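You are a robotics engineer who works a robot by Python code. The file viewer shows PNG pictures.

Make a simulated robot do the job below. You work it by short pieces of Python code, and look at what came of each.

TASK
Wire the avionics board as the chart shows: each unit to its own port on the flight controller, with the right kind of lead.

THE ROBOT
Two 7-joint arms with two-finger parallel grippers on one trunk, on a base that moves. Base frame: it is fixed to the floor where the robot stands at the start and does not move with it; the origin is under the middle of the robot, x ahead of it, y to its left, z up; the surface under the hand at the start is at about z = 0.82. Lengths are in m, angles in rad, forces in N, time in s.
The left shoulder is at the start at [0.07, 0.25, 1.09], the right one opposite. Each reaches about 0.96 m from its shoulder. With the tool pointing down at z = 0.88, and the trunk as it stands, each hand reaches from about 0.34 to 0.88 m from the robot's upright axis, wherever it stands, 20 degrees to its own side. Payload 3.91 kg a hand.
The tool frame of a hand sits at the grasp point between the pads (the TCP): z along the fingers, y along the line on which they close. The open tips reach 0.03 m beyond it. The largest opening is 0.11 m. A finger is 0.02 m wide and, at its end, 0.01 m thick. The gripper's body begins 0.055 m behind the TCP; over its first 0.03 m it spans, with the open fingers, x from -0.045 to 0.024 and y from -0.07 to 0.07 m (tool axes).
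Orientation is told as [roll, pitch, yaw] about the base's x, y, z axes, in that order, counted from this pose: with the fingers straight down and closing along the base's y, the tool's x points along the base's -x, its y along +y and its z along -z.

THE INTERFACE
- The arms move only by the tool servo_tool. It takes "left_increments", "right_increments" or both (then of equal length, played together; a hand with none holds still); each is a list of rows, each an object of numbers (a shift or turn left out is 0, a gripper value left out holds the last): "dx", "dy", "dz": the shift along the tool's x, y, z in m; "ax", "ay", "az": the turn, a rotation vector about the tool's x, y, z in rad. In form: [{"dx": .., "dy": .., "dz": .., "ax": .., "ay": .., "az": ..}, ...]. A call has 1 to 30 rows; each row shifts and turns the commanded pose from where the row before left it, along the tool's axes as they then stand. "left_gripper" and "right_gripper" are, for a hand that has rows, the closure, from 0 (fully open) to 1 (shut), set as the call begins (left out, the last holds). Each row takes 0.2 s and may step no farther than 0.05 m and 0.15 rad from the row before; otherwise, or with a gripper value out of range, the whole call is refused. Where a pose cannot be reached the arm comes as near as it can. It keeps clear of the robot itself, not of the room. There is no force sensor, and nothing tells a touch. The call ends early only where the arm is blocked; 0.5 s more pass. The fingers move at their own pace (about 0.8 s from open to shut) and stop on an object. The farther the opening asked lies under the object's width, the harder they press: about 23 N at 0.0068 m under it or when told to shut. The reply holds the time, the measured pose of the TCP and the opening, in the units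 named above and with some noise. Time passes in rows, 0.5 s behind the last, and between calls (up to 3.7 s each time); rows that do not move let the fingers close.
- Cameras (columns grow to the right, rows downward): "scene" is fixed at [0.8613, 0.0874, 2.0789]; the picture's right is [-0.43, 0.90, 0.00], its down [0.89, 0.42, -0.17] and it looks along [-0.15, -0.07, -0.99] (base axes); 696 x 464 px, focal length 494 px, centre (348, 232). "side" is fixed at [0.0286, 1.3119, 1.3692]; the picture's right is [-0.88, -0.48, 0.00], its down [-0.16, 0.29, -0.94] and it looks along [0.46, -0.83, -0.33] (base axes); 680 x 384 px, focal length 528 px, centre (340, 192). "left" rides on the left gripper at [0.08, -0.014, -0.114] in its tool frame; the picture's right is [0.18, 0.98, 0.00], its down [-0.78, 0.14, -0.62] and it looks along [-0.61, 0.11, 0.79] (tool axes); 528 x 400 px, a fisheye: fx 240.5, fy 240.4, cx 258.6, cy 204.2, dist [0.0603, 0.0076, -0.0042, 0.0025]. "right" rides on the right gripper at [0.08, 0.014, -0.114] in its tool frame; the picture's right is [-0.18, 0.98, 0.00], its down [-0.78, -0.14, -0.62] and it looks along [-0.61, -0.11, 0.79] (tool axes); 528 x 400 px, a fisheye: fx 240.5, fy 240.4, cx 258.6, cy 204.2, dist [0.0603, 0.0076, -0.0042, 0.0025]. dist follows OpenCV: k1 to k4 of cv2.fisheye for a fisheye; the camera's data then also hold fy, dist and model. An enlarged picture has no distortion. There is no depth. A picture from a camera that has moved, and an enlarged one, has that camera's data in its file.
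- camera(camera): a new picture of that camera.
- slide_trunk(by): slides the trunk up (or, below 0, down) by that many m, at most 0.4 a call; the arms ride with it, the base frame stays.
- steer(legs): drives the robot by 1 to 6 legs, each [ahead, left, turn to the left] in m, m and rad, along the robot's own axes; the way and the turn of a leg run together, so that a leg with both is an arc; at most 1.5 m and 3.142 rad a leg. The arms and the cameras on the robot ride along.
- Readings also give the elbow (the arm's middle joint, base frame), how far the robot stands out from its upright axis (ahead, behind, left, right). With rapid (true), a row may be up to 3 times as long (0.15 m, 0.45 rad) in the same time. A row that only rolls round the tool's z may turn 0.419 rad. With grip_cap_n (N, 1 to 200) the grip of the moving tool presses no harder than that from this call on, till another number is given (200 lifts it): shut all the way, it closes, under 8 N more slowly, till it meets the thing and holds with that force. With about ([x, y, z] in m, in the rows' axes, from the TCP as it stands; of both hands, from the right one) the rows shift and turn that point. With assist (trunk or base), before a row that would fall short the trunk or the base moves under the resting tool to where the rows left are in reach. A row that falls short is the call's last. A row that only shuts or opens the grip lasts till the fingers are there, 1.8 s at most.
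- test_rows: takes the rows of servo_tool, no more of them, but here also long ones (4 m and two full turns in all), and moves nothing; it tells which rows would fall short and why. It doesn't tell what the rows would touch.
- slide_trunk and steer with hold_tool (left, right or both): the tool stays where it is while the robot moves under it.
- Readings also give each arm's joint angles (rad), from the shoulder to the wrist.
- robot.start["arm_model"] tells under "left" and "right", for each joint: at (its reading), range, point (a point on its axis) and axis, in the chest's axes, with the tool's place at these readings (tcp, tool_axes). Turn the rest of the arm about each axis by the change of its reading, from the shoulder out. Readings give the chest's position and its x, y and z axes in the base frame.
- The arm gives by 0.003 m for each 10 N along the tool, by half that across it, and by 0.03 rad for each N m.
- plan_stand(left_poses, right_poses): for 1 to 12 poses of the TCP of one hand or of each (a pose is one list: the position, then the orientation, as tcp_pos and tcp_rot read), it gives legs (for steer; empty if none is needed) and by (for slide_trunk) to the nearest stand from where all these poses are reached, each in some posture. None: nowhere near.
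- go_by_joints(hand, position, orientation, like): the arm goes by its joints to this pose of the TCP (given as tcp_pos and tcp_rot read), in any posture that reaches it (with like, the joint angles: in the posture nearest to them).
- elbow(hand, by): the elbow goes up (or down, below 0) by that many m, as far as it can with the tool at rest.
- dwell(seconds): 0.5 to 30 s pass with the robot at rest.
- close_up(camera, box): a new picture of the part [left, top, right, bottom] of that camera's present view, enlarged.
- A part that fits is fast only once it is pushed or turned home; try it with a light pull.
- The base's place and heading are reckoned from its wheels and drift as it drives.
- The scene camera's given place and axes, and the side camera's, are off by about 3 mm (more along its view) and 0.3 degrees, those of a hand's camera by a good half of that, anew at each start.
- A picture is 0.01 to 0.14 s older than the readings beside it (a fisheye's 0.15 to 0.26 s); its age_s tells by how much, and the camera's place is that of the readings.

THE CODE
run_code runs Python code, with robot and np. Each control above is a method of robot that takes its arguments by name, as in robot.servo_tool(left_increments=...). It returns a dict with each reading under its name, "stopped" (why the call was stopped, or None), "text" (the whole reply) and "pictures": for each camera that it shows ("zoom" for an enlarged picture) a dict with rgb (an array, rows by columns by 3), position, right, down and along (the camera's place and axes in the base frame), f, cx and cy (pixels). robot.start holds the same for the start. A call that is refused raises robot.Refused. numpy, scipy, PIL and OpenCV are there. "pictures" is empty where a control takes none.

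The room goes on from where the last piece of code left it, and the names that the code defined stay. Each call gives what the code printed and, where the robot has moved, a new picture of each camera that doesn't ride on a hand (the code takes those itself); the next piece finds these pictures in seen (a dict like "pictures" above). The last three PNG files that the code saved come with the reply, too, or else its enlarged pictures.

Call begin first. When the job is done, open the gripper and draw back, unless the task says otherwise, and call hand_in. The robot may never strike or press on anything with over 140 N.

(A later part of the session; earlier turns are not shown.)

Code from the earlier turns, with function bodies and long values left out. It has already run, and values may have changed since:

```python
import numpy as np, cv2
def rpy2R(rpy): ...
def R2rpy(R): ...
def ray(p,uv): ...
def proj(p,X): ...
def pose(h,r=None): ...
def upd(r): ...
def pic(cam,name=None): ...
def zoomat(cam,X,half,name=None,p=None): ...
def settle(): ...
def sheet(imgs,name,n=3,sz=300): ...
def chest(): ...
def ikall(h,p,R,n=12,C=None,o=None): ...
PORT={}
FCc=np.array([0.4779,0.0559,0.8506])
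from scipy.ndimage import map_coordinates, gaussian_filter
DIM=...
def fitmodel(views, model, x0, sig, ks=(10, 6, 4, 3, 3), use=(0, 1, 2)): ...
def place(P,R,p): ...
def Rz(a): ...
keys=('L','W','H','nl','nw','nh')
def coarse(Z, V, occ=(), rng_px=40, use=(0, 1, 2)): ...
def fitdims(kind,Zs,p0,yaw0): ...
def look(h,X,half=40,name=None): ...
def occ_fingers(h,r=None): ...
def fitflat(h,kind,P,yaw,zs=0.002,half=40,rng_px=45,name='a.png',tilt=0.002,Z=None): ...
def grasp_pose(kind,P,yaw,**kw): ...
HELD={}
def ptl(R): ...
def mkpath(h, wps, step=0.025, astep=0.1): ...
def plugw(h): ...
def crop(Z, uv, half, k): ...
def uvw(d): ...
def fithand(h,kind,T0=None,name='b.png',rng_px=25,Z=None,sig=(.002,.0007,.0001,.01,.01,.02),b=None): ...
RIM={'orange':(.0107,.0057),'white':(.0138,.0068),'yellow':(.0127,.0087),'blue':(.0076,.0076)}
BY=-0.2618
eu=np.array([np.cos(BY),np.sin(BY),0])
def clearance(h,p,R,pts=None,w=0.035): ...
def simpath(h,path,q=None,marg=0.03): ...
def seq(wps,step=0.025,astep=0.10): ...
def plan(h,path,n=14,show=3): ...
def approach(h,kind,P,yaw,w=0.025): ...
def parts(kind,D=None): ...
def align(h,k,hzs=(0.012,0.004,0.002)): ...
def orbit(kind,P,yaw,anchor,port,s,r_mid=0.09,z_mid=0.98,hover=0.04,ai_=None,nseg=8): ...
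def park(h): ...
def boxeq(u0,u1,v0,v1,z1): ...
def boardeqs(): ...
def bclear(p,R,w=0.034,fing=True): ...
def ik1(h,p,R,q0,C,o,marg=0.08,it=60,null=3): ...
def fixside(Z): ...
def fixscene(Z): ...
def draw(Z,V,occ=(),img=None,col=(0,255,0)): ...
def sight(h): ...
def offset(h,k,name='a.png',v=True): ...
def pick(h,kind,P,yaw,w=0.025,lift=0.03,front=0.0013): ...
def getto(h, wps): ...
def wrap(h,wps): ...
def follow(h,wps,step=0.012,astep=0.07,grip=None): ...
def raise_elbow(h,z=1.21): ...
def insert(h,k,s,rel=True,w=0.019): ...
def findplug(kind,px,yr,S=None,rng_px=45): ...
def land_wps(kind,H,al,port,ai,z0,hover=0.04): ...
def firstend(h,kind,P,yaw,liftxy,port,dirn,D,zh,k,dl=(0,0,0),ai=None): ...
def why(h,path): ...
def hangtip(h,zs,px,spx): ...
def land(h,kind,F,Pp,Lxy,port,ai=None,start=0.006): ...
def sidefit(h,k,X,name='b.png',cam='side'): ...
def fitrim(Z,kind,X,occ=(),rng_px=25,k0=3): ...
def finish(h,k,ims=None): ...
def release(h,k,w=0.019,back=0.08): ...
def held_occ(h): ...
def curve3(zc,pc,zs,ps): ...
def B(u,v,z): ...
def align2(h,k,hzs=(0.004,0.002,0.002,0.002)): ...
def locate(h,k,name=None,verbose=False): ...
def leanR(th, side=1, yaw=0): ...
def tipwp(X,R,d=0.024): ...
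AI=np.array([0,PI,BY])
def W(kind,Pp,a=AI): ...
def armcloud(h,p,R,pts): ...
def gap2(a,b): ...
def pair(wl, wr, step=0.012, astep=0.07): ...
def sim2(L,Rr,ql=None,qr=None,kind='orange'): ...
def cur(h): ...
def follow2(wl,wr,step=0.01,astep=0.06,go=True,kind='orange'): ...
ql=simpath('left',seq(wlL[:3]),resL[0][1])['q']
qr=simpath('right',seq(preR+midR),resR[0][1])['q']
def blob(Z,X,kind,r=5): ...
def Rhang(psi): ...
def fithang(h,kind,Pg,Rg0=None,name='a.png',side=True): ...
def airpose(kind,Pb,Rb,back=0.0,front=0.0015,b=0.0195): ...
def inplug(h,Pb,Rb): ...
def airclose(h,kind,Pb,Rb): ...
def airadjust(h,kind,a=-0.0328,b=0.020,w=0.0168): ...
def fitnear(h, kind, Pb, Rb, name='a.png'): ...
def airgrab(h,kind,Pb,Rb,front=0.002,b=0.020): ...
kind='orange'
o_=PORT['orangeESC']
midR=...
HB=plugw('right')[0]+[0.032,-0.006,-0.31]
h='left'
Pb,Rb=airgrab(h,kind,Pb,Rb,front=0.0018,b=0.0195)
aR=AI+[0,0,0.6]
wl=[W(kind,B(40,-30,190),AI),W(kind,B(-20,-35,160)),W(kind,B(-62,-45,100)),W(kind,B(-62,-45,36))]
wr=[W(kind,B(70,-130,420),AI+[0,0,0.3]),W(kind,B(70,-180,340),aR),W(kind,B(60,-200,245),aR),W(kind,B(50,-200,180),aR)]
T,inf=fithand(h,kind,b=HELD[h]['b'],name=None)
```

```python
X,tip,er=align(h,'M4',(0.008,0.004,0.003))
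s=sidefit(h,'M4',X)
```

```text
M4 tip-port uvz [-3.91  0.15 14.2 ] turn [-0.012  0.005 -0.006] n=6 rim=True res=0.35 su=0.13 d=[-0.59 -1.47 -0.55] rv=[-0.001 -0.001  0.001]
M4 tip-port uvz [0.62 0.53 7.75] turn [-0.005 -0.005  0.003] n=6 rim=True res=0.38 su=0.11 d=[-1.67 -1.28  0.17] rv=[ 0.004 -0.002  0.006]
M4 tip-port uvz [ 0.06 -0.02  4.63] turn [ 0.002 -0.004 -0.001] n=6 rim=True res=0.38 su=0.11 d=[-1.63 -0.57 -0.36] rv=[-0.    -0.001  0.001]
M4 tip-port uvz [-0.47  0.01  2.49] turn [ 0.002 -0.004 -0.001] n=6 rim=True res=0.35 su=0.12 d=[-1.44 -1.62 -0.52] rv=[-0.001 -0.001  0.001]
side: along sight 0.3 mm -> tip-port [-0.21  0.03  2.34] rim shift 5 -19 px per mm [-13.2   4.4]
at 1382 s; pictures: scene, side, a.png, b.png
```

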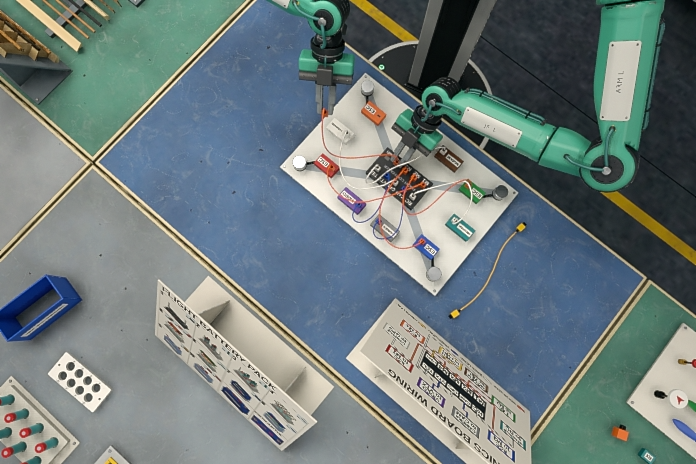

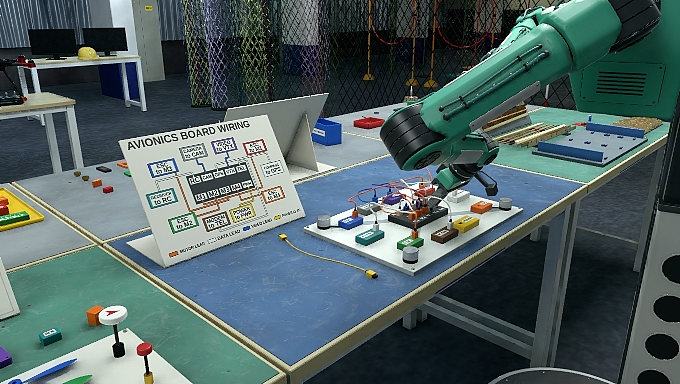

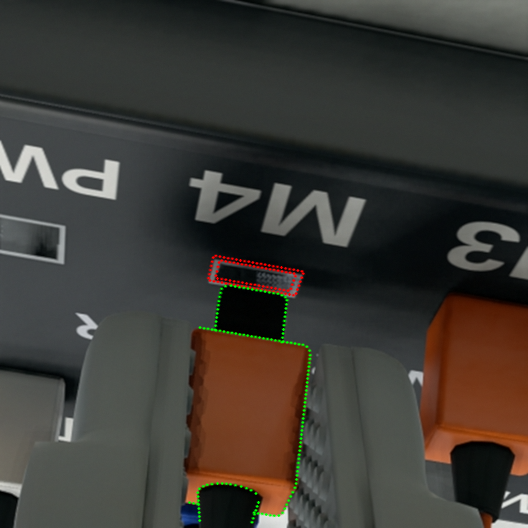

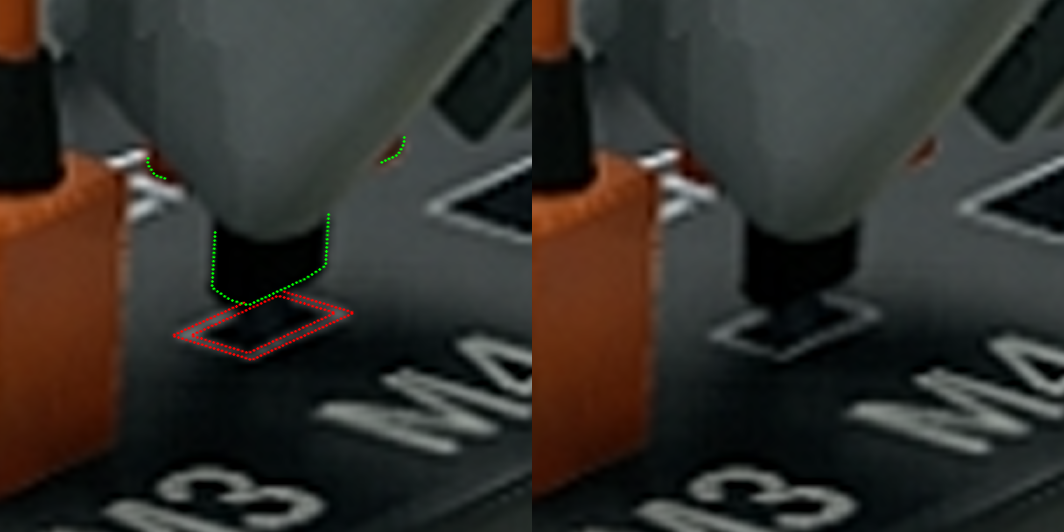

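```python
ok=insert(h,'M4',0.0003,rel=False)
if ok: release(h,'M4',w=0.018,back=0.06)
zoomat('scene',B(-10,-70,50),70,'c.png')
```

```text
M4 tip-port uvz [-0.19  0.05  2.36] turn [ 0.002 -0.004 -0.001] n=6 rim=True res=0.43 su=0.12 d=[-1.47 -1.65 -0.53] rv=[-0.001 -0.001  0.001]
M4 tip-port uvz [-0.18 -0.21 -1.77] turn [ 0.001  0.001 -0.003] n=6 rim=True res=0.44 su=0.12 d=[-1.22  0.33 -0.74] rv=[ 0.    -0.001  0.001]
M4 tip-port uvz [-0.22 -0.32 -7.85] turn [ 0.002  0.011 -0.003] n=5 rim=False res=0.03 su=0.13 d=[-0.59 -2.1  -1.37] rv=[ 0.001 -0.     0.003]
M4 tip-port uvz [-0.3  -0.38 -7.78] turn [ 0.001 -0.008 -0.001] n=5 rim=False res=0.03 su=0.12 d=[-0.76 -2.3  -1.38] rv=[-0.002  0.    -0.002]
depth pressed -7.99, under pull -7.97 mm [-31.57, -0.18, 17.8] 0.52
holds: True
seated: gap 0.50 mm turn [-0.003  0.008 -0.03 ] {'n': 84, 'inl': 0.98, 'med': 0.29} n=5 rim=False res=0.01 su=0.14 d=[-2.1  -1.67 -0.48] rv=[ 0.    -0.     0.001]
at 1392 s; pictures: scene, side, a.png, b.png, c.png
```

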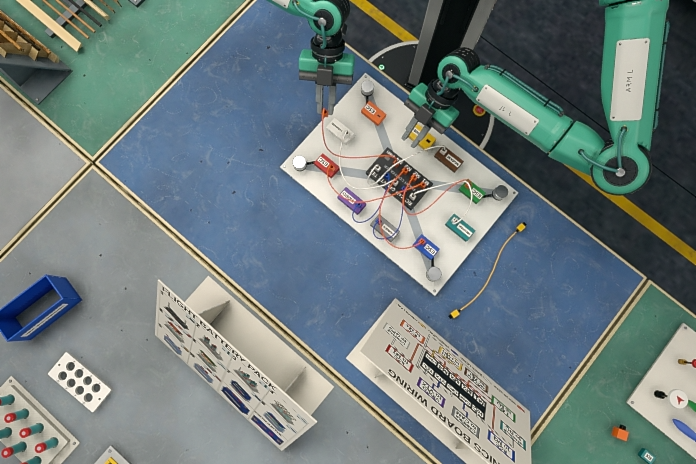

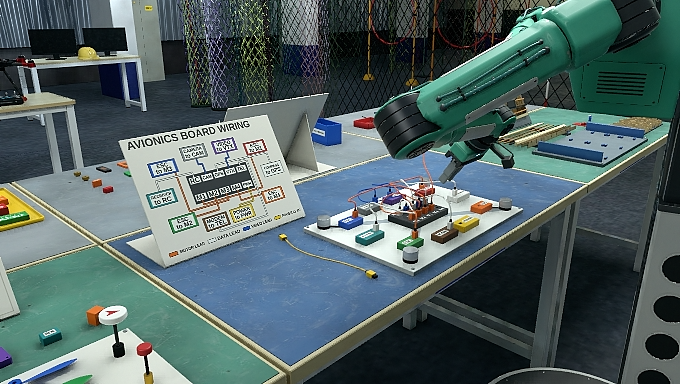

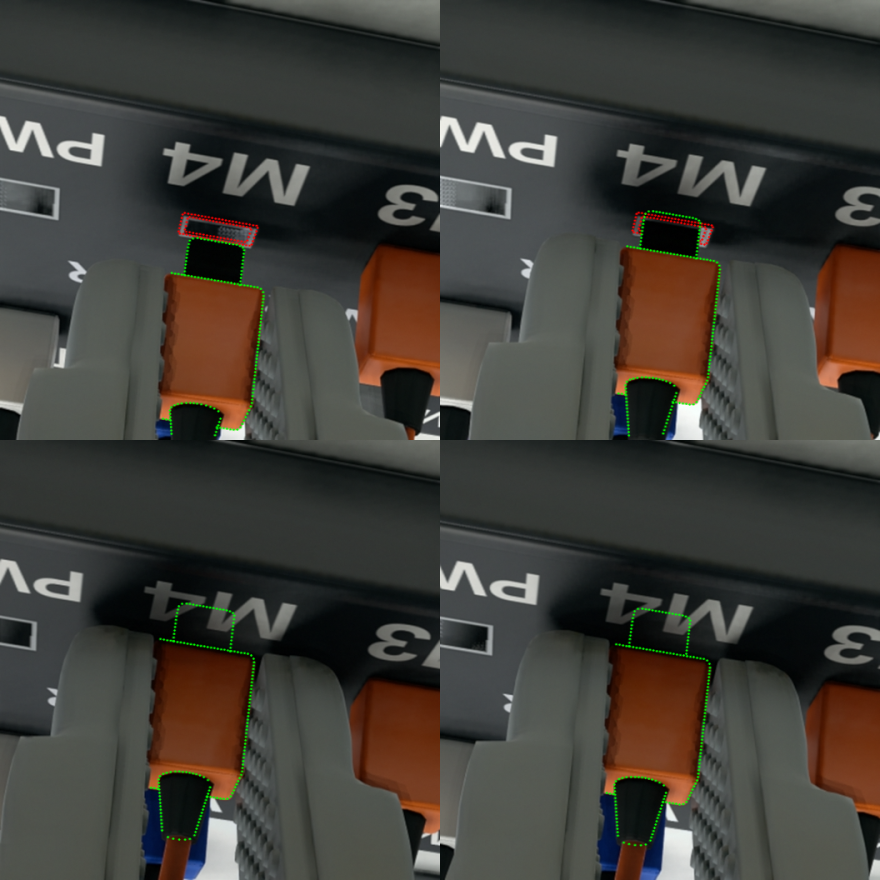

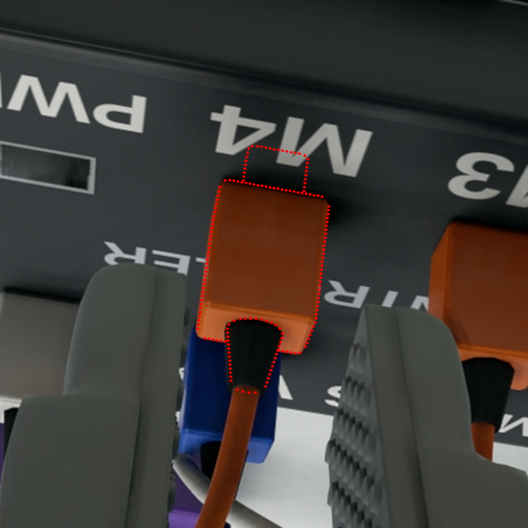

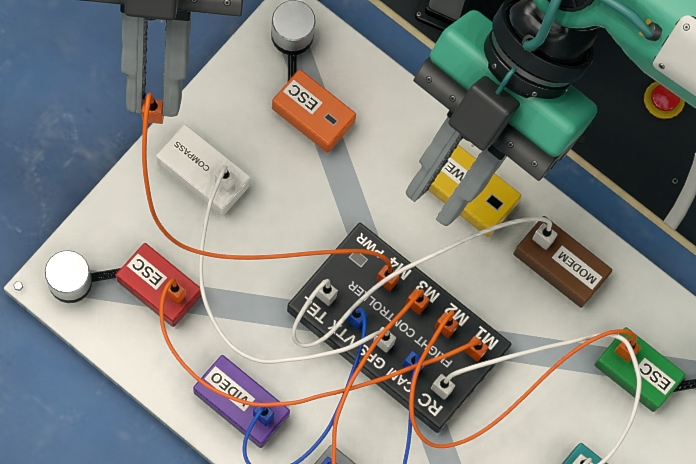

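```python
p=pose('left')[0]
wl=[(p+[0.02,0.03,0.04],np.array([0,-0.3,BY])),(np.array([0.42,0.25,1.03]),np.array([0,0.0,BY])),(np.array([0.45,0.42,1.1]),np.array([0,0,BY])),(np.array([0.45,0.50,1.22]),np.array([0,-0.3,BY]))]
follow2(wl,[cur('right')]*4,go=False,kind=kind); follow('left',wl,0.015)
h='right'
wr=[W(kind,B(140,-110,170),AI+[0,0,0.4]),W(kind,B(100,-170,135),AI+[0,0,0.3]),W(kind,B(10,-170,125),AI+[0,0,0.15]),W(kind,B(-70,-150,90),AI),W(kind,o_+[0,0,0.04])]
print(simpath(h,mkpath(h,wr))); follow(h,wr,0.007); settle()
T,inf=fithand(h,kind,b=HELD[h]['b'],name=None); print(inf); HELD[h]['T']=T
zoomat('scene',B(-10,-90,50),70,'c.png')
X,tip,er=align(h,'orangeESC',(0.014,0.005,0.004))
s=sidefit(h,'orangeESC',X)
```

```text
{'ok': True, 'gap': np.float64(0.103), 'gap_at': '0/58', 'span': array([0.219, 0.25 , 0.315, 0.381, 0.443, 0.504, 0.567, 0.609, 0.656, 0.663]), 'margin': {'left': np.float64(0.25), 'right': np.float64(0.12)}, 'ql': array([ 1.62,  1.66, -1.5 ,  2.09,  1.58, -1.39,  0.17]), 'qr': array([ 1.41,  0.9 , -1.91,  2.4 ,  0.53, -1.19,  1.42])}
left at [0.4483 0.5012 1.2188] err mm [-1.7  1.2 -1.2] rot err [-0.005 -0.006 -0.   ] q [ 1.47  1.68 -1.35  2.1   1.59 -1.36  0.17] w 0.0179
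{'ok': True, 'margin': np.float64(0.16), 'elbow': np.float64(1.18), 'clear': np.float64(0.269), 'q': array([ 1.11,  0.25, -2.16,  2.19,  0.39, -1.81,  2.44])}
right at [ 0.329  -0.0576  0.921 ] err mm [ 1.6 -0.4 -0.7] rot err [-0.    -0.     0.006] q [ 0.93  0.34 -2.    2.2   0.24 -1.88  2.24] w 0.0131
{'n': 92, 'inl': 0.84, 'med': 0.42, 'tcp_in_plug': [-32.39, 0.11, 20.14], 'rot': [0.001, -0.004, 0.007]}
orangeESC tip-port uvz [ 2.25  0.75 30.25] turn [ 0.006 -0.005 -0.009] n=4 rim=True res=0.04 su=0.36 d=[-1.66 -0.35  0.46] rv=[ 0.002 -0.    -0.003]
orangeESC tip-port uvz [-0.3  -0.46 14.92] turn [ 0.002  0.001 -0.   ] n=4 rim=True res=0.06 su=0.38 d=[-0.97 -0.72 -0.21] rv=[ 0.002 -0.001 -0.005]
orangeESC tip-port uvz [-0.06 -0.33  4.72] turn [-0.003 -0.005 -0.003] n=4 rim=True res=0.06 su=0.39 d=[-1.75 -1.32 -0.75] rv=[ 0.003 -0.001 -0.008]
orangeESC tip-port uvz [0.31 0.55 3.5 ] turn [0.    0.003 0.014] n=4 rim=True res=0.08 su=0.41 d=[-1.78 -1.91  0.36] rv=[ 0.001 -0.     0.001]
orangeESC tip-port uvz [ 0.54 -0.85  2.21] turn [0.002 0.003 0.007] n=4 rim=True res=0.13 su=0.41 d=[-2.34 -0.57 -1.16] rv=[ 0.003 -0.001 -0.008]
orangeESC tip-port uvz [-0.32  0.27  1.33] turn [0.002 0.003 0.012] n=4 rim=True res=0.04 su=0.39 d=[-2.76 -1.94 -0.38] rv=[ 0.002 -0.    -0.002]
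side: along sight -0.1 mm -> tip-port [-0.41  0.28  1.38] rim shift -14 -19 px per mm [-12.6   3.7]
at 1421 s; pictures: scene, side, c.png, a.png, b.png
```

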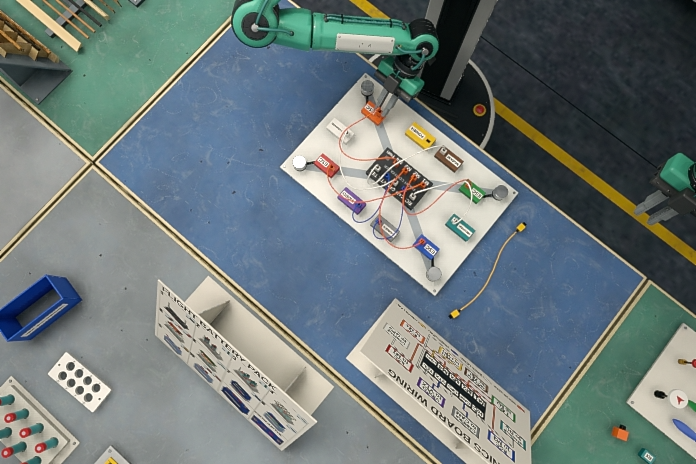

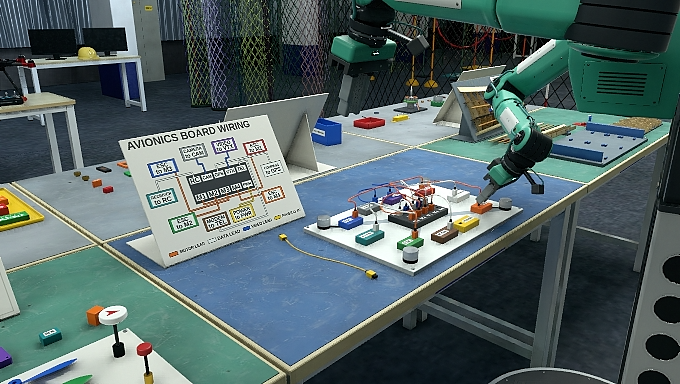

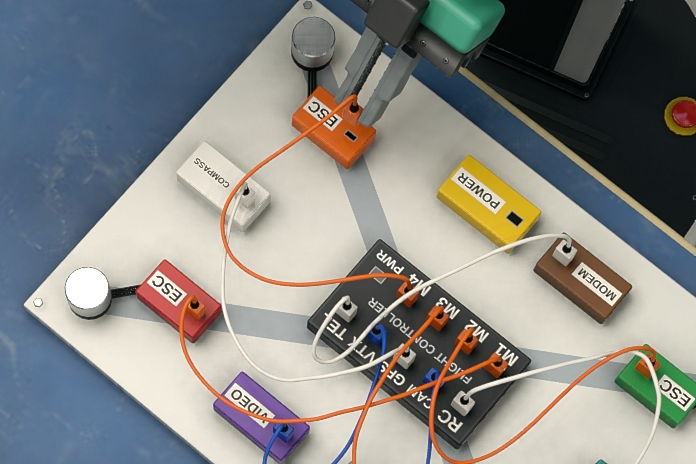

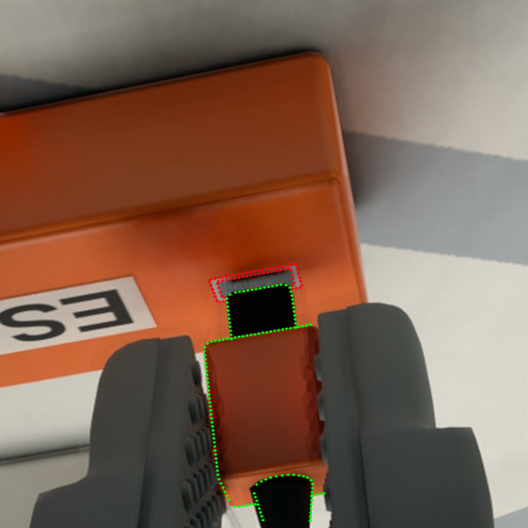

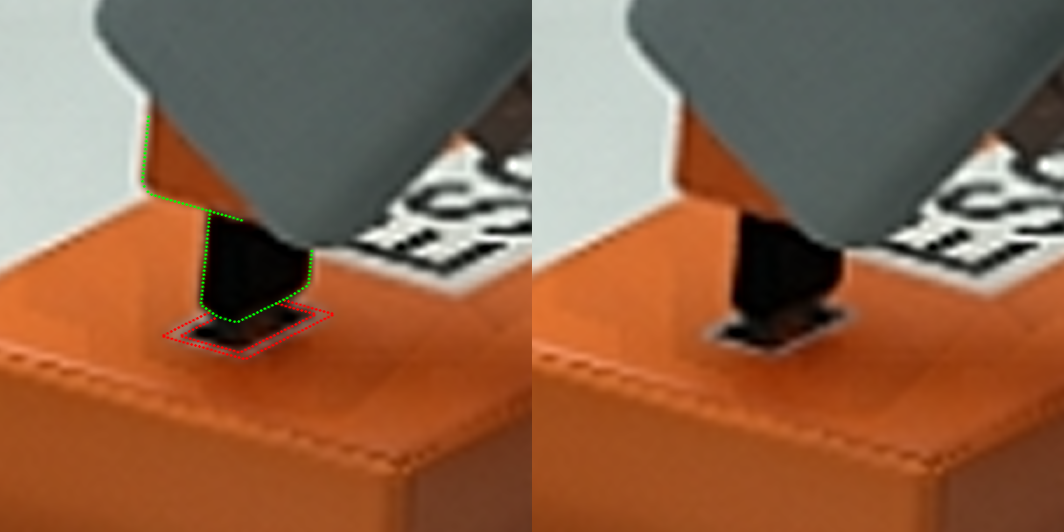

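```python
ok=insert(h,'orangeESC',-0.0001,rel=False)
if ok: release(h,'orangeESC',w=0.02,back=0.03)
zoomat('side',o_+[0,0,0.02],30,'c.png')
```

```text
orangeESC tip-port uvz [0.06 0.22 1.12] turn [0.002 0.003 0.01 ] n=4 rim=True res=0.10 su=0.41 d=[-3.22 -1.87 -0.12] rv=[ 0.003 -0.001 -0.005]
orangeESC tip-port uvz [-0.43 -0.27 -1.47] turn [0.004 0.009 0.008] n=3 rim=True res=0.10 su=0.40 d=[-1.02 -1.12  0.3 ] rv=[ 0.003 -0.001 -0.008]
orangeESC tip-port uvz [-2.08  0.51 -7.21] turn [0.007 0.016 0.015] n=1 rim=False res=0.00 su=3.07 d=[-1.5  -2.51 -0.2 ] rv=[ 0. -0. -0.]
orangeESC tip-port uvz [-1.07  0.02 -7.42] turn [0.    0.003 0.014] n=1 rim=False res=0.00 su=3.00 d=[-1.35 -1.29 -0.28] rv=[ 0. -0. -0.]
depth pressed -8.37, under pull -8.02 mm [-31.87, 0.12, 20.16] 0.49
holds: True
seated: gap 0.12 mm turn [ 0.008 -0.001 -0.013] {'n': 81, 'inl': 0.86, 'med': 0.29} n=3 rim=False res=0.03 su=0.73 d=[-0.86 -0.69 -0.25] rv=[ 0. -0.  0.]
at 1430 s; pictures: scene, side, a.png, b.png, c.png
```

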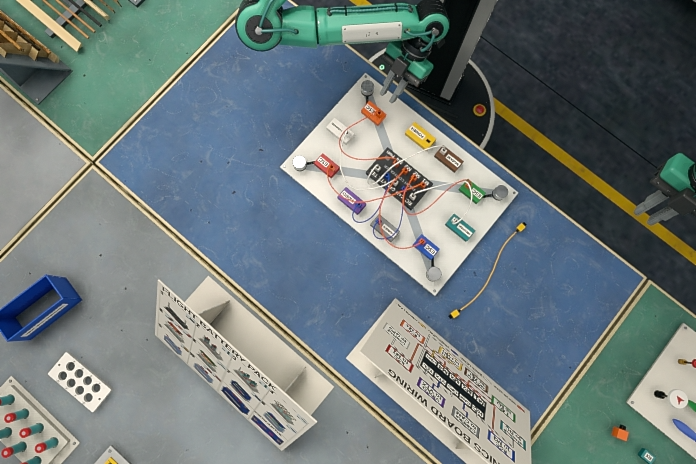

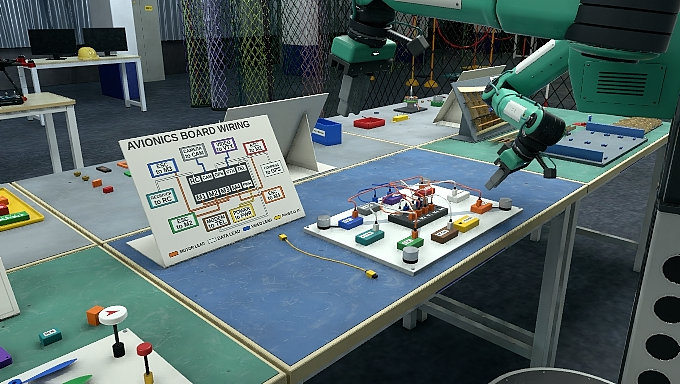

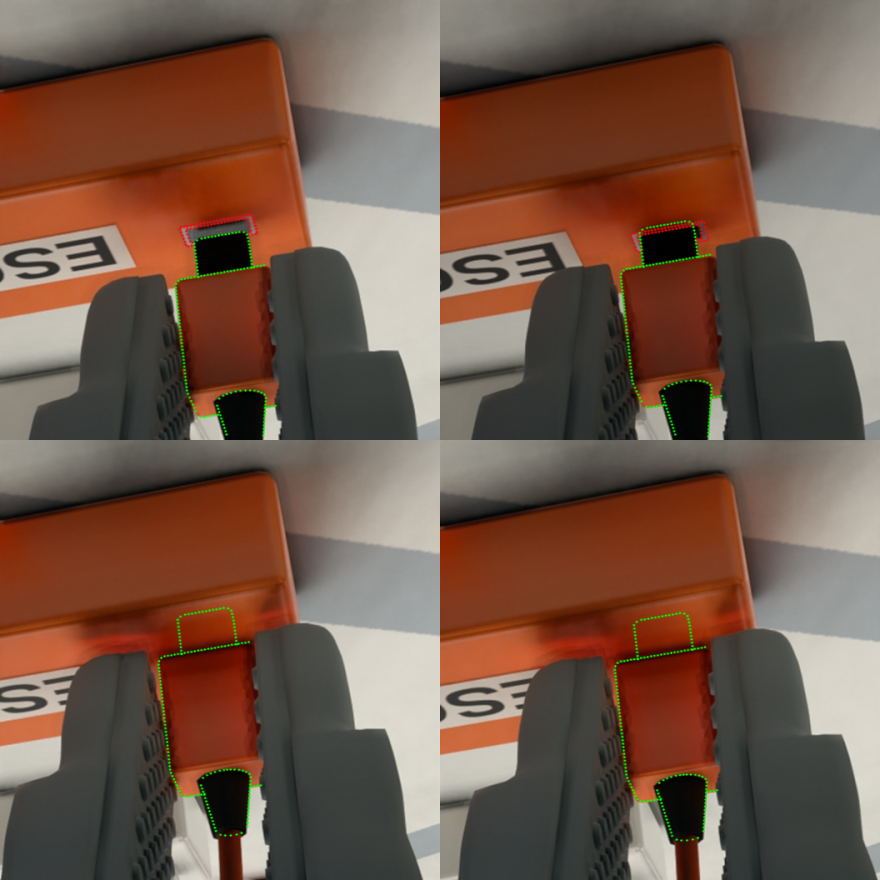

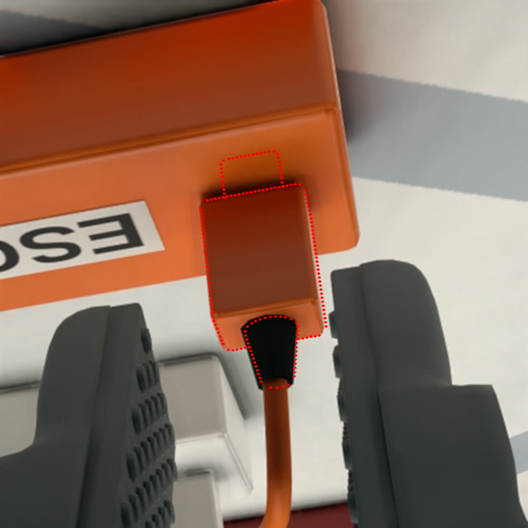

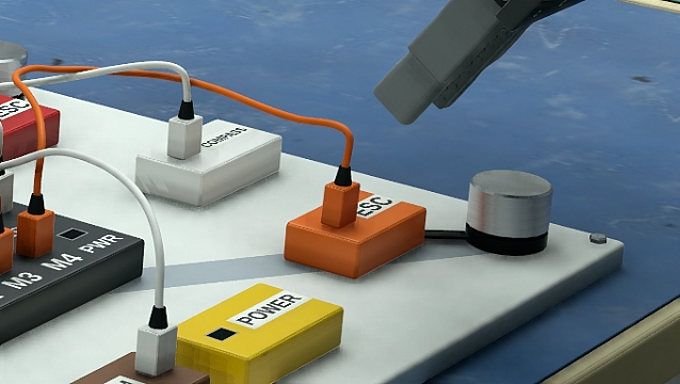

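```python
p=pose('right')[0]
follow('right',[(p+[0.02,-0.01,0.04],np.array([0,-0.2,BY])),(np.array([0.36,-0.25,1.02]),np.array([0,0.1,BY])),(np.array([0.47,-0.45,1.15]),np.array([0,-0.2,BY]))],0.02)
kind='yellow'; S=pic('scene')
Py2,yy2=findplug(kind,(455,314),(-35,15),S)
Py1,yy1=findplug(kind,(521,228),(130,185),S)
for P,yaw in ((Py1,yy1),(Py2,yy2)):
    pt,Rt=grasp_pose(kind,P,yaw); r=ikall('left',pt,Rt,8); print(R2rpy(Rt),bclear(pt,Rt),[(round(m,2),round(clearance('left',pt,Rt,pts),3)) for m,q,pts in r][:2])
C,o=chest()
for pitch in (0.0,0.3,0.6):
  for yw in (0,0.35):
    for HA in (np.array([0.50,0.08,1.26]),np.array([0.48,0.0,1.26])):
      a=np.array([0,pitch,BY+yw]); pl,_=W(kind,HA,a); Rl=rpy2R(a); HB=HA+Rz(yw)@eu*(0.04+0.03*pitch)+[0,0,-0.225-0.03*pitch]
      rl=ikall('left',pl,Rl,6); out=[]
      for bk in (0.08,0):
        pr,ar=W(kind,HB-Rz(yw)@eu*bk,AI+[0,0,yw]); rr=ikall('right',pr,rpy2R(ar),6)
        out.append((round(rr[0][0],2),round(gap2(armcloud('left',pl,Rl,rl[0][2]),armcloud('right',pr,rpy2R(ar),rr[0][2])),3)) if rl and rr else None)
      print(pitch,yw,HA,round(rl[0][0],2) if rl else None,out)
```

```text
right at [ 0.4689 -0.4495  1.1502] err mm [-1.1  0.5  0.2] rot err [-0.001 -0.001  0.002] q [ 1.26  1.49 -1.31  2.13  1.36 -1.42  0.92] w 0.02
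yellow [0.7378 0.3204 0.826 ] -32
yellow [0.4475 0.3944 0.826 ] 157
[ 0.      0.9599 -0.4014] 0.0108 [(np.float64(0.12), np.float64(0.166)), (np.float64(0.11), np.float64(0.166))]
[0.     0.9599 2.5831] 0.0248 [(np.float64(1.09), np.float64(0.052)), (np.float64(1.09), np.float64(0.052))]
0.0 0 [0.5  0.08 1.26] 0.56 [(np.float64(0.26), np.float64(0.055)), (np.float64(0.32), np.float64(-0.002))]
0.0 0 [0.48 0.   1.26] 0.67 [(np.float64(0.12), np.float64(0.107)), (np.float64(0.5), np.float64(0.004))]
0.0 0.35 [0.5  0.08 1.26] 0.3 [(np.float64(0.45), np.float64(0.072)), (np.float64(0.49), np.float64(0.031))]
0.0 0.35 [0.48 0.   1.26] 0.62 [(np.float64(0.24), np.float64(0.099)), (np.float64(0.43), np.float64(0.021))]
0.3 0 [0.5  0.08 1.26] 0.36 [(np.float64(0.26), np.float64(0.056)), (np.float64(0.41), np.float64(0.013))]
0.3 0 [0.48 0.   1.26] 0.4 [(np.float64(0.4), np.float64(0.017)), (np.float64(0.18), np.float64(0.026))]
0.3 0.35 [0.5  0.08 1.26] 0.5 [(np.float64(0.37), np.float64(0.076)), (np.float64(0.46), np.float64(0.036))]
0.3 0.35 [0.48 0.   1.26] 0.35 [(np.float64(0.28), np.float64(0.096)), (np.float64(0.45), np.float64(0.035))]
0.6 0 [0.5  0.08 1.26] 0.26 [(np.float64(0.19), np.float64(0.065)), (np.float64(0.45), np.float64(0.014))]
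0.6 0 [0.48 0.   1.26] 0.26 [(np.float64(0.42), np.float64(0.039)), (np.float64(0.27), np.float64(0.026))]
0.6 0.35 [0.5  0.08 1.26] 0.22 [(np.float64(0.44), np.float64(0.09)), (np.float64(0.5), np.float64(0.026))]
0.6 0.35 [0.48 0.   1.26] 0.36 [(np.float64(0.31), np.float64(0.089)), (np.float64(0.47), np.float64(0.02))]
at 1437 s; pictures: scene, side, a.png
```

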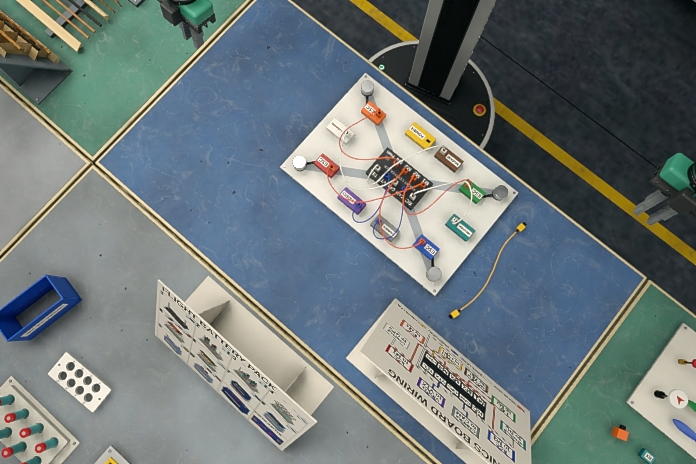

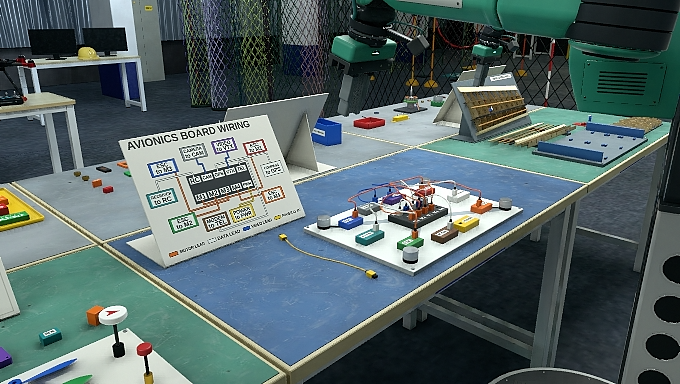

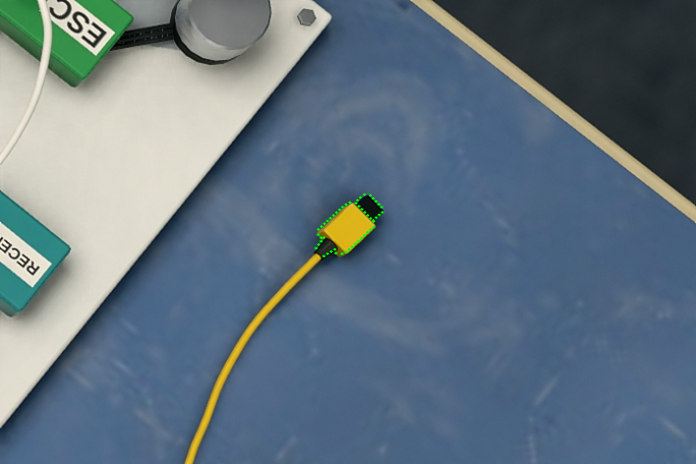

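```python
HA=np.array([0.50,0.08,1.26]); aL=np.array([0,0.3,BY+0.35]); aB=AI+[0,0,0.35]; HB=HA+Rz(0.35)@eu*0.05+[0,0,-0.235]; pw=PORT['power']
P,yaw=Py1,yy1; pt,Rt=grasp_pose(kind,P,yaw); ap=R2rpy(Rt)
preL=[(pt+[0.02,0.03,0.28],ap*[1,0.6,1]),(pt+[0,0,0.035],ap),(pt,ap),(pt+[0,0,0.03],ap)]
midL=[(np.array([0.56,0.38,1.0]),ap*[1,0.5,1]),(np.array([0.66,0.34,1.15]),np.array([0,0.1,ap[2]])),(np.array([0.60,0.30,1.29]),np.array([0,0.1,-0.2])),W(kind,HA,aL)]
aW=AI+[0,0,-0.7]
postL=[W(kind,B(10,100,320),np.array([0,0.1,BY])),W(kind,B(-20,110,210),np.array([0,-0.3,BY-0.5])),W(kind,B(-50,85,125),aW),W(kind,B(-110,0,100),AI),W(kind,pw+[0,0,0.03]),W(kind,pw),W(kind,pw+[-0.015,0,0.03])]
resL=plan('left',seq(preL+midL+postL),show=2)
if not resL: why('left',seq(preL+midL+postL))
bR=Rz(0.35)@eu
wrR=[W(kind,HB-0.08*bR+[0,-0.25,0.05],aB),W(kind,HB-0.08*bR,aB),W(kind,HB,aB),W(kind,B(-40,-50,140),AI+[0,0,0.2]),W(kind,B(-62,-62,36)),W(kind,PORT['PWR']+[0,0,0.02]),W(kind,PORT['PWR'])]
resR=plan('right',seq(wrR),show=2)
if not resR: why('right',seq(wrR))
assert resL and resR
ql=simpath('left',seq(preL+midL),resL[0][1])['q']; qr=simpath('right',seq(wrR[:3]),resR[0][1])['q']
wl=[W(kind,HA,aL),W(kind,B(20,95,330),np.array([0,0.2,BY+0.1])),W(kind,B(-15,105,235),np.array([0,-0.2,BY-0.4])),W(kind,B(-50,95,160),aW),W(kind,B(-55,85,125),aW),W(kind,B(-55,80,115),aW)]
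wr=[W(kind,HB,aB),W(kind,B(30,-10,175),aB),W(kind,B(-20,-40,150),AI+[0,0,0.25]),W(kind,B(-62,-60,95),AI+[0,0,0.1]),W(kind,B(-62,-62,36)),W(kind,PORT['PWR'])]
print(uvw(HA-FCc),uvw(HB-FCc),sim2(*pair(wl,wr),ql,qr,kind))
h='left'; getto(h,preL+midL+postL)
P,yaw,inf=approach(h,kind,P,yaw)
```

```text
start [ 1.84  0.96 -2.15  1.69  1.84 -1.77  0.25] {'ok': True, 'margin': np.float64(0.1), 'elbow': np.float64(1.12), 'clear': np.float64(0.166), 'q': array([ 0.84,  0.61, -1.98,  2.29, -0.04, -1.5 ,  1.68])}
Traceback (most recent call last):
  File "code191", line 13, in <module>
    assert resL and resR
           ^^^^^^^^^^^^^
AssertionError
at 1437 s; pictures: none, as the robot has not moved
```

```python
for d,k in (([0.0,0.03,0.25],0.3),([0.04,0.05,0.22],0.2),([-0.03,0.03,0.2],0.5)):
    preL[0]=(pt+d,ap*[1,k,1]); print(d,k)
    resL=plan('left',seq(preL+midL+postL),show=2)
    if not resL: why('left',seq(preL+midL+postL))
    else: break
print(simpath('left',mkpath('left',preL+midL+postL)))
```

```text
[0.0, 0.03, 0.25] 0.3
start [ 1.71  1.16 -1.97  1.89  1.63 -1.58  0.31] {'ok': True, 'margin': np.float64(0.1), 'elbow': np.float64(1.12), 'clear': np.float64(0.166), 'q': array([ 0.84,  0.61, -1.98,  2.29, -0.04, -1.5 ,  1.68])}
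start [ 0.94  1.13 -1.    1.89  1.41 -1.91  0.29] {'ok': True, 'margin': np.float64(0.1), 'elbow': np.float64(1.12), 'clear': np.float64(0.166), 'q': array([ 0.84,  0.61, -1.98,  2.29, -0.04, -1.5 ,  1.68])}
{'ok': True, 'margin': np.float64(0.1), 'elbow': np.float64(1.12), 'clear': np.float64(0.166), 'q': array([ 0.84,  0.61, -1.98,  2.29, -0.04, -1.5 ,  1.68])}
at 1437 s; pictures: none, as the robot has not moved
```

```python
wrR[0]=W(kind,HB+[0.02,-0.28,0.03],aB)
resR=plan('right',seq(wrR),show=2)
if not resR: why('right',seq(wrR))
assert resL and resR
ql=simpath('left',seq(preL+midL),resL[0][1])['q']; qr=simpath('right',seq(wrR[:3]),resR[0][1])['q']
wl=[W(kind,HA,aL),W(kind,B(20,95,330),np.array([0,0.2,BY+0.1])),W(kind,B(-15,105,235),np.array([0,-0.2,BY-0.4])),W(kind,B(-50,95,160),aW),W(kind,B(-55,85,125),aW),W(kind,B(-55,80,115),aW)]
wr=[W(kind,HB,aB),W(kind,B(30,-10,175),aB),W(kind,B(-20,-40,150),AI+[0,0,0.25]),W(kind,B(-62,-60,95),AI+[0,0,0.1]),W(kind,B(-62,-62,36)),W(kind,PORT['PWR'])]
print(uvw(HA-FCc),uvw(HB-FCc),sim2(*pair(wl,wr),ql,qr,kind))
h='left'; getto(h,preL+midL+postL)
P,yaw,inf=approach(h,kind,P,yaw)
```

```text
start [ 1.14  0.91 -1.43  2.18  0.67 -1.33  1.24] {'ok': True, 'margin': np.float64(0.31), 'elbow': np.float64(1.19), 'clear': np.float64(0.244), 'q': array([ 1.15,  0.12, -2.1 ,  1.84,  0.49, -1.58,  2.31])}
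start [ 1.84  0.77 -2.27  2.18  0.72 -0.99  1.68] {'ok': True, 'margin': np.float64(0.31), 'elbow': np.float64(1.19), 'clear': np.float64(0.244), 'q': array([ 1.15,  0.12, -2.1 ,  1.84,  0.5 , -1.58,  2.31])}
[ 15.11  29.   409.4 ] [ 62.08  46.14 174.4 ] {'ok': True, 'gap': np.float64(0.035), 'gap_at': '0/37', 'span': array([0.218, 0.19 , 0.182, 0.172, 0.166, 0.165, 0.167, 0.169, 0.173, 0.183, 0.183]), 'margin': {'left': np.float64(0.21), 'right': np.float64(0.32)}, 'ql': array([ 1.3 ,  1.03, -1.96,  2.26,  0.68, -0.66,  0.62]), 'qr': array([ 1.13,  0.13, -2.08,  1.84,  0.48, -1.59,  2.29])}
by rows {'ok': True, 'margin': np.float64(0.1), 'elbow': np.float64(1.12), 'clear': np.float64(0.166), 'q': array([ 0.84,  0.61, -1.98,  2.29, -0.04, -1.5 ,  1.68])}
left at [0.476  0.4098 1.0971] err mm [-0.6 -2.3  0.3] rot err [ 0.001 -0.003  0.008] q [ 1.36  1.2  -1.53  1.91  1.53 -1.72  0.32] w 0.0179
hover [0.4498 0.3952 0.8259] 2.749 {'n': 149, 'inl': 0.79, 'med': 0.5, 'tilt': [0.0, -0.001]}
at 1443 s; pictures: scene, side, a.png
```

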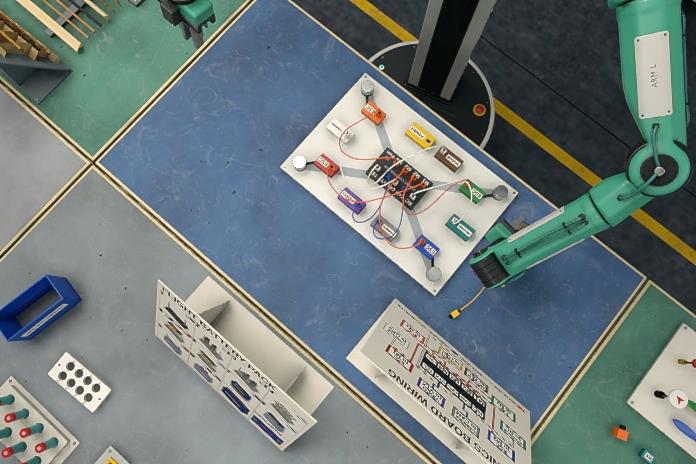

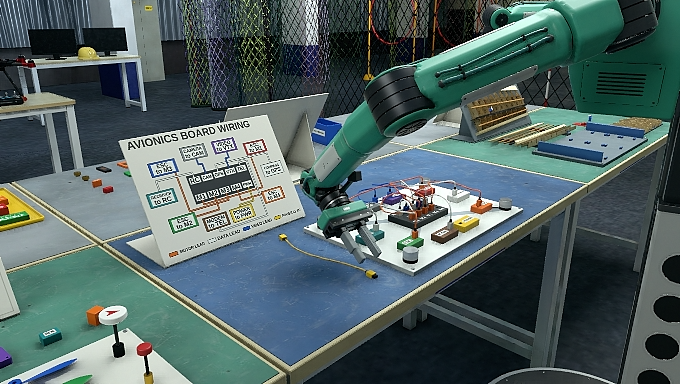

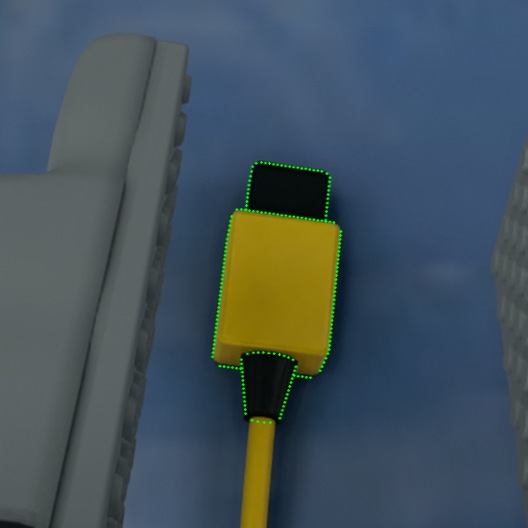

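```python
c=P-0.007*np.array([np.cos(yaw),np.sin(yaw),0])
Zh=look(h,c,34); zs=fixside(zoomat('side',c,25)); cs=crop(zs,proj(zs,c),55,5)
im=fitdims(kind,[Zh,Zh],P,yaw) if False else None
def model(x,i):
    D=dict(zip(keys,x[4:10])); return place(parts(kind,D),Rz(x[3]),x[:3]+(0 if i==0 else x[10]*np.array(cs['right'])+x[11]*np.array(cs['down'])))
cs.pop('_f',None); cs['_f']=gaussian_filter(np.sqrt(cs['rgb'].astype(np.float32)+4),(1.2,1.2,0))*2.5
sh,sc=coarse(cs,place(parts(kind),Rz(yaw),P),(),45); o_2,d_2=ray(cs,proj(cs,P)+sh); D0=o_2+d_2*((P-o_2)@d_2)-P
x0=np.r_[P,yaw,[DIM[kind][k] for k in keys],D0@cs['right'],D0@cs['down']]
x,inf=fitmodel([(Zh,occ_fingers(h)),(cs,())],model,x0,[.001]*3+[.1]+[.00005,.00005,.001,.0001,.001,.001]+[.002,.002],ks=(8,6,5,4,3,3))
print(keys,np.round(x[4:]*1000,2),x[:4],inf,RIM)
sheet([draw(Zh,model(x,0)),draw(cs,model(x,1))],'a.png',2,480); xd=x
```

```text
('L', 'W', 'H', 'nl', 'nw', 'nh') [18.01 13.93  9.97  7.92  9.73  5.63  2.19  0.41] [0.4495 0.3953 0.8256 2.7518] {'n': 499, 'inl': 0.84, 'med': 0.52} {'orange': (0.0107, 0.0057), 'white': (0.0138, 0.0068), 'yellow': (0.0127, 0.0087), 'blue': (0.0076, 0.0076)}
at 1443 s; pictures: a.png
```

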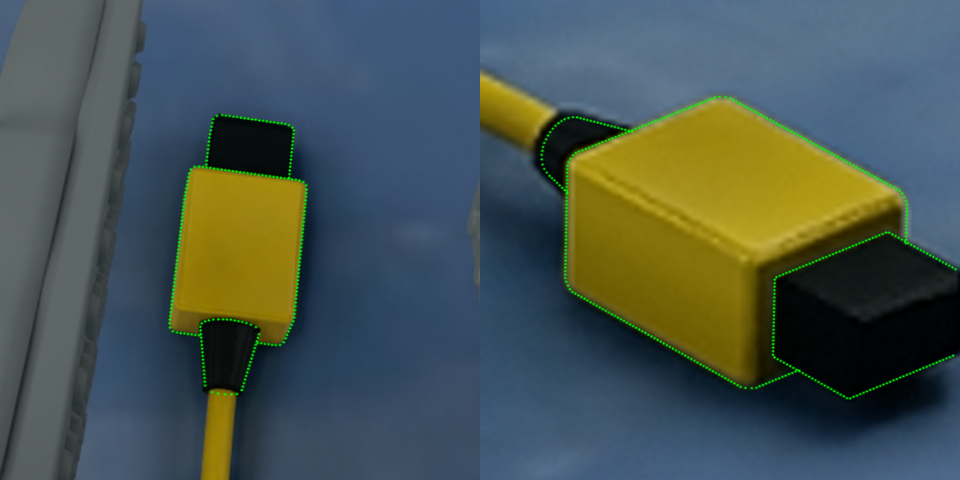

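```python
DIM['yellow'].update(H=0.0097,nw=0.0097,nh=0.0057)
P,yaw,inf=fitflat(h,kind,P,yaw,name=None); print(P,yaw,inf,bclear(*grasp_pose(kind,P,yaw)))
P,yaw=pick(h,kind,P,yaw,front=0.0015)
getto('right',wrR)
```

```text
[0.4498 0.3951 0.8265] 2.7470995961801337 {'n': 147, 'inl': 0.91, 'med': 0.39, 'tilt': [0.001, 0.0]} 0.0117
low [0.4478 0.3938 0.8256] 2.745 {'n': 171, 'inl': 0.81, 'med': 0.33, 'tilt': [0.0, 0.0]}
  tcp in plug [-31.59   0.28  21.45] a at contact depth -30.95 0.81
  tcp in plug [-31.54  -0.11  20.91] a at contact depth -31.17 0.83
  tcp in plug [-32.58   0.07  19.99] a at contact depth -32.65 0.83
  tcp in plug [-32.36   0.22  19.58] a at contact depth -32.64 0.83
  tcp in plug [-32.15   0.43  18.97] a at contact depth -32.73 0.82
  tcp in plug [-32.28   0.52  19.1 ] a at contact depth -32.80 0.82
width 0.0131
in hand {'n': 102, 'inl': 0.94, 'med': 0.33, 'tcp_in_plug': [-33.02, -0.23, 20.14], 'rot': [-0.009, -0.004, -0.006]} 0.0131
free-range fit [-32.95, -0.24, 20.0]
by rows {'ok': True, 'margin': np.float64(0.28), 'elbow': np.float64(1.19), 'clear': np.float64(0.244), 'q': array([ 1.15,  0.12, -2.1 ,  1.84,  0.5 , -1.58,  2.32])}
right at [ 0.5483 -0.1979  1.0862] err mm [-0.8 -0.5 -0.4] rot err [0.002 0.    0.003] q [ 1.19  0.92 -1.49  2.2   0.67 -1.31  1.28] w 0.02
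at 1455 s; pictures: scene, side, a.png, b.png
```

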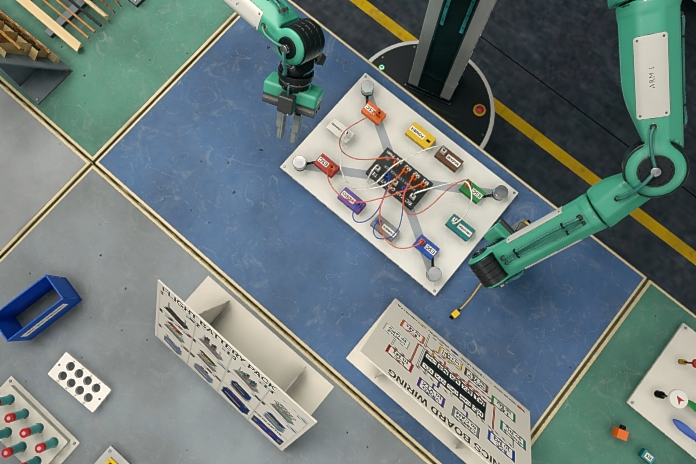

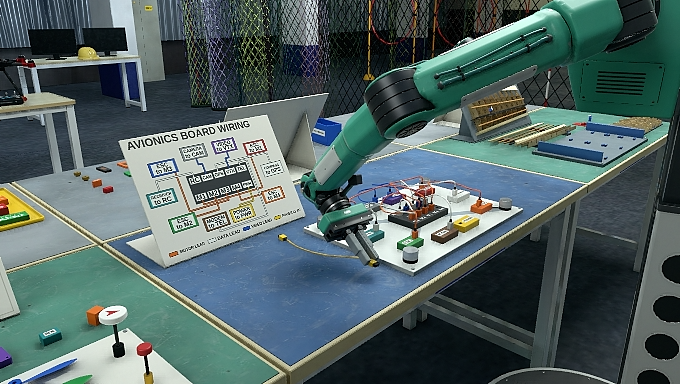

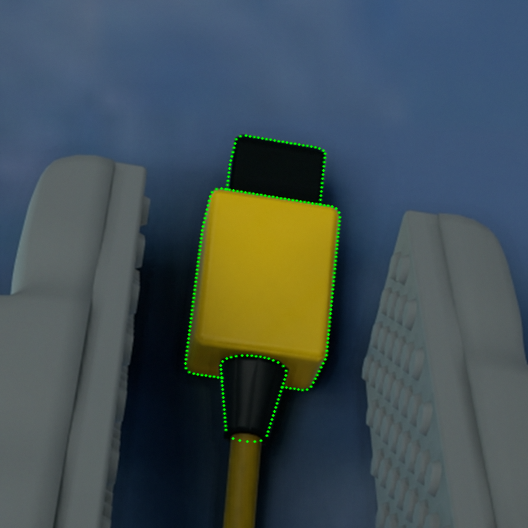

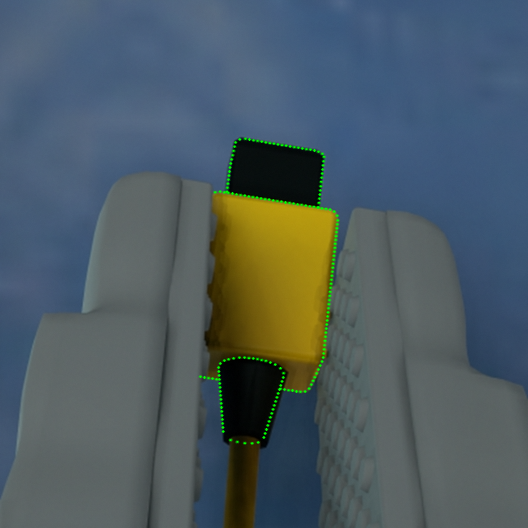

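```python
follow2(midL,[cur('right')]*4,go=False,kind=kind)
follow('left',midL[:3],0.01); follow('left',midL[3:],0.007); upd(robot.dwell(seconds=5))
zs=zoomat('side',HB+[0,0,0.03],45,'a.png'); L=look('right',HB,90,'b.png'); print(plugw('left')[0])
```

```text
{'ok': True, 'gap': np.float64(0.199), 'gap_at': '74/75', 'span': array([0.628, 0.597, 0.573, 0.551, 0.539, 0.53 , 0.497, 0.424, 0.357, 0.343]), 'margin': {'left': np.float64(0.2), 'right': np.float64(0.33)}, 'ql': array([ 2.11,  0.44, -1.98,  1.71,  2.32, -1.48,  1.16]), 'qr': array([ 1.19,  0.92, -1.49,  2.19,  0.67, -1.31,  1.27])}
left at [0.5998 0.2965 1.2882] err mm [-0.2 -3.5 -1.8] rot err [ 0.009 -0.001  0.002] q [ 1.73  0.85 -1.48  1.63  1.74 -1.86  0.61] w 0.0131
left at [0.5113 0.081  1.2985] err mm [-0.9 -0.1  2.7] rot err [-0.003 -0.005 -0.003] q [ 1.8   0.51 -1.54  1.73  2.08 -1.74  1.36] w 0.0131
[0.4976 0.0798 1.2623]
at 1480 s; pictures: scene, side, a.png, b.png
```

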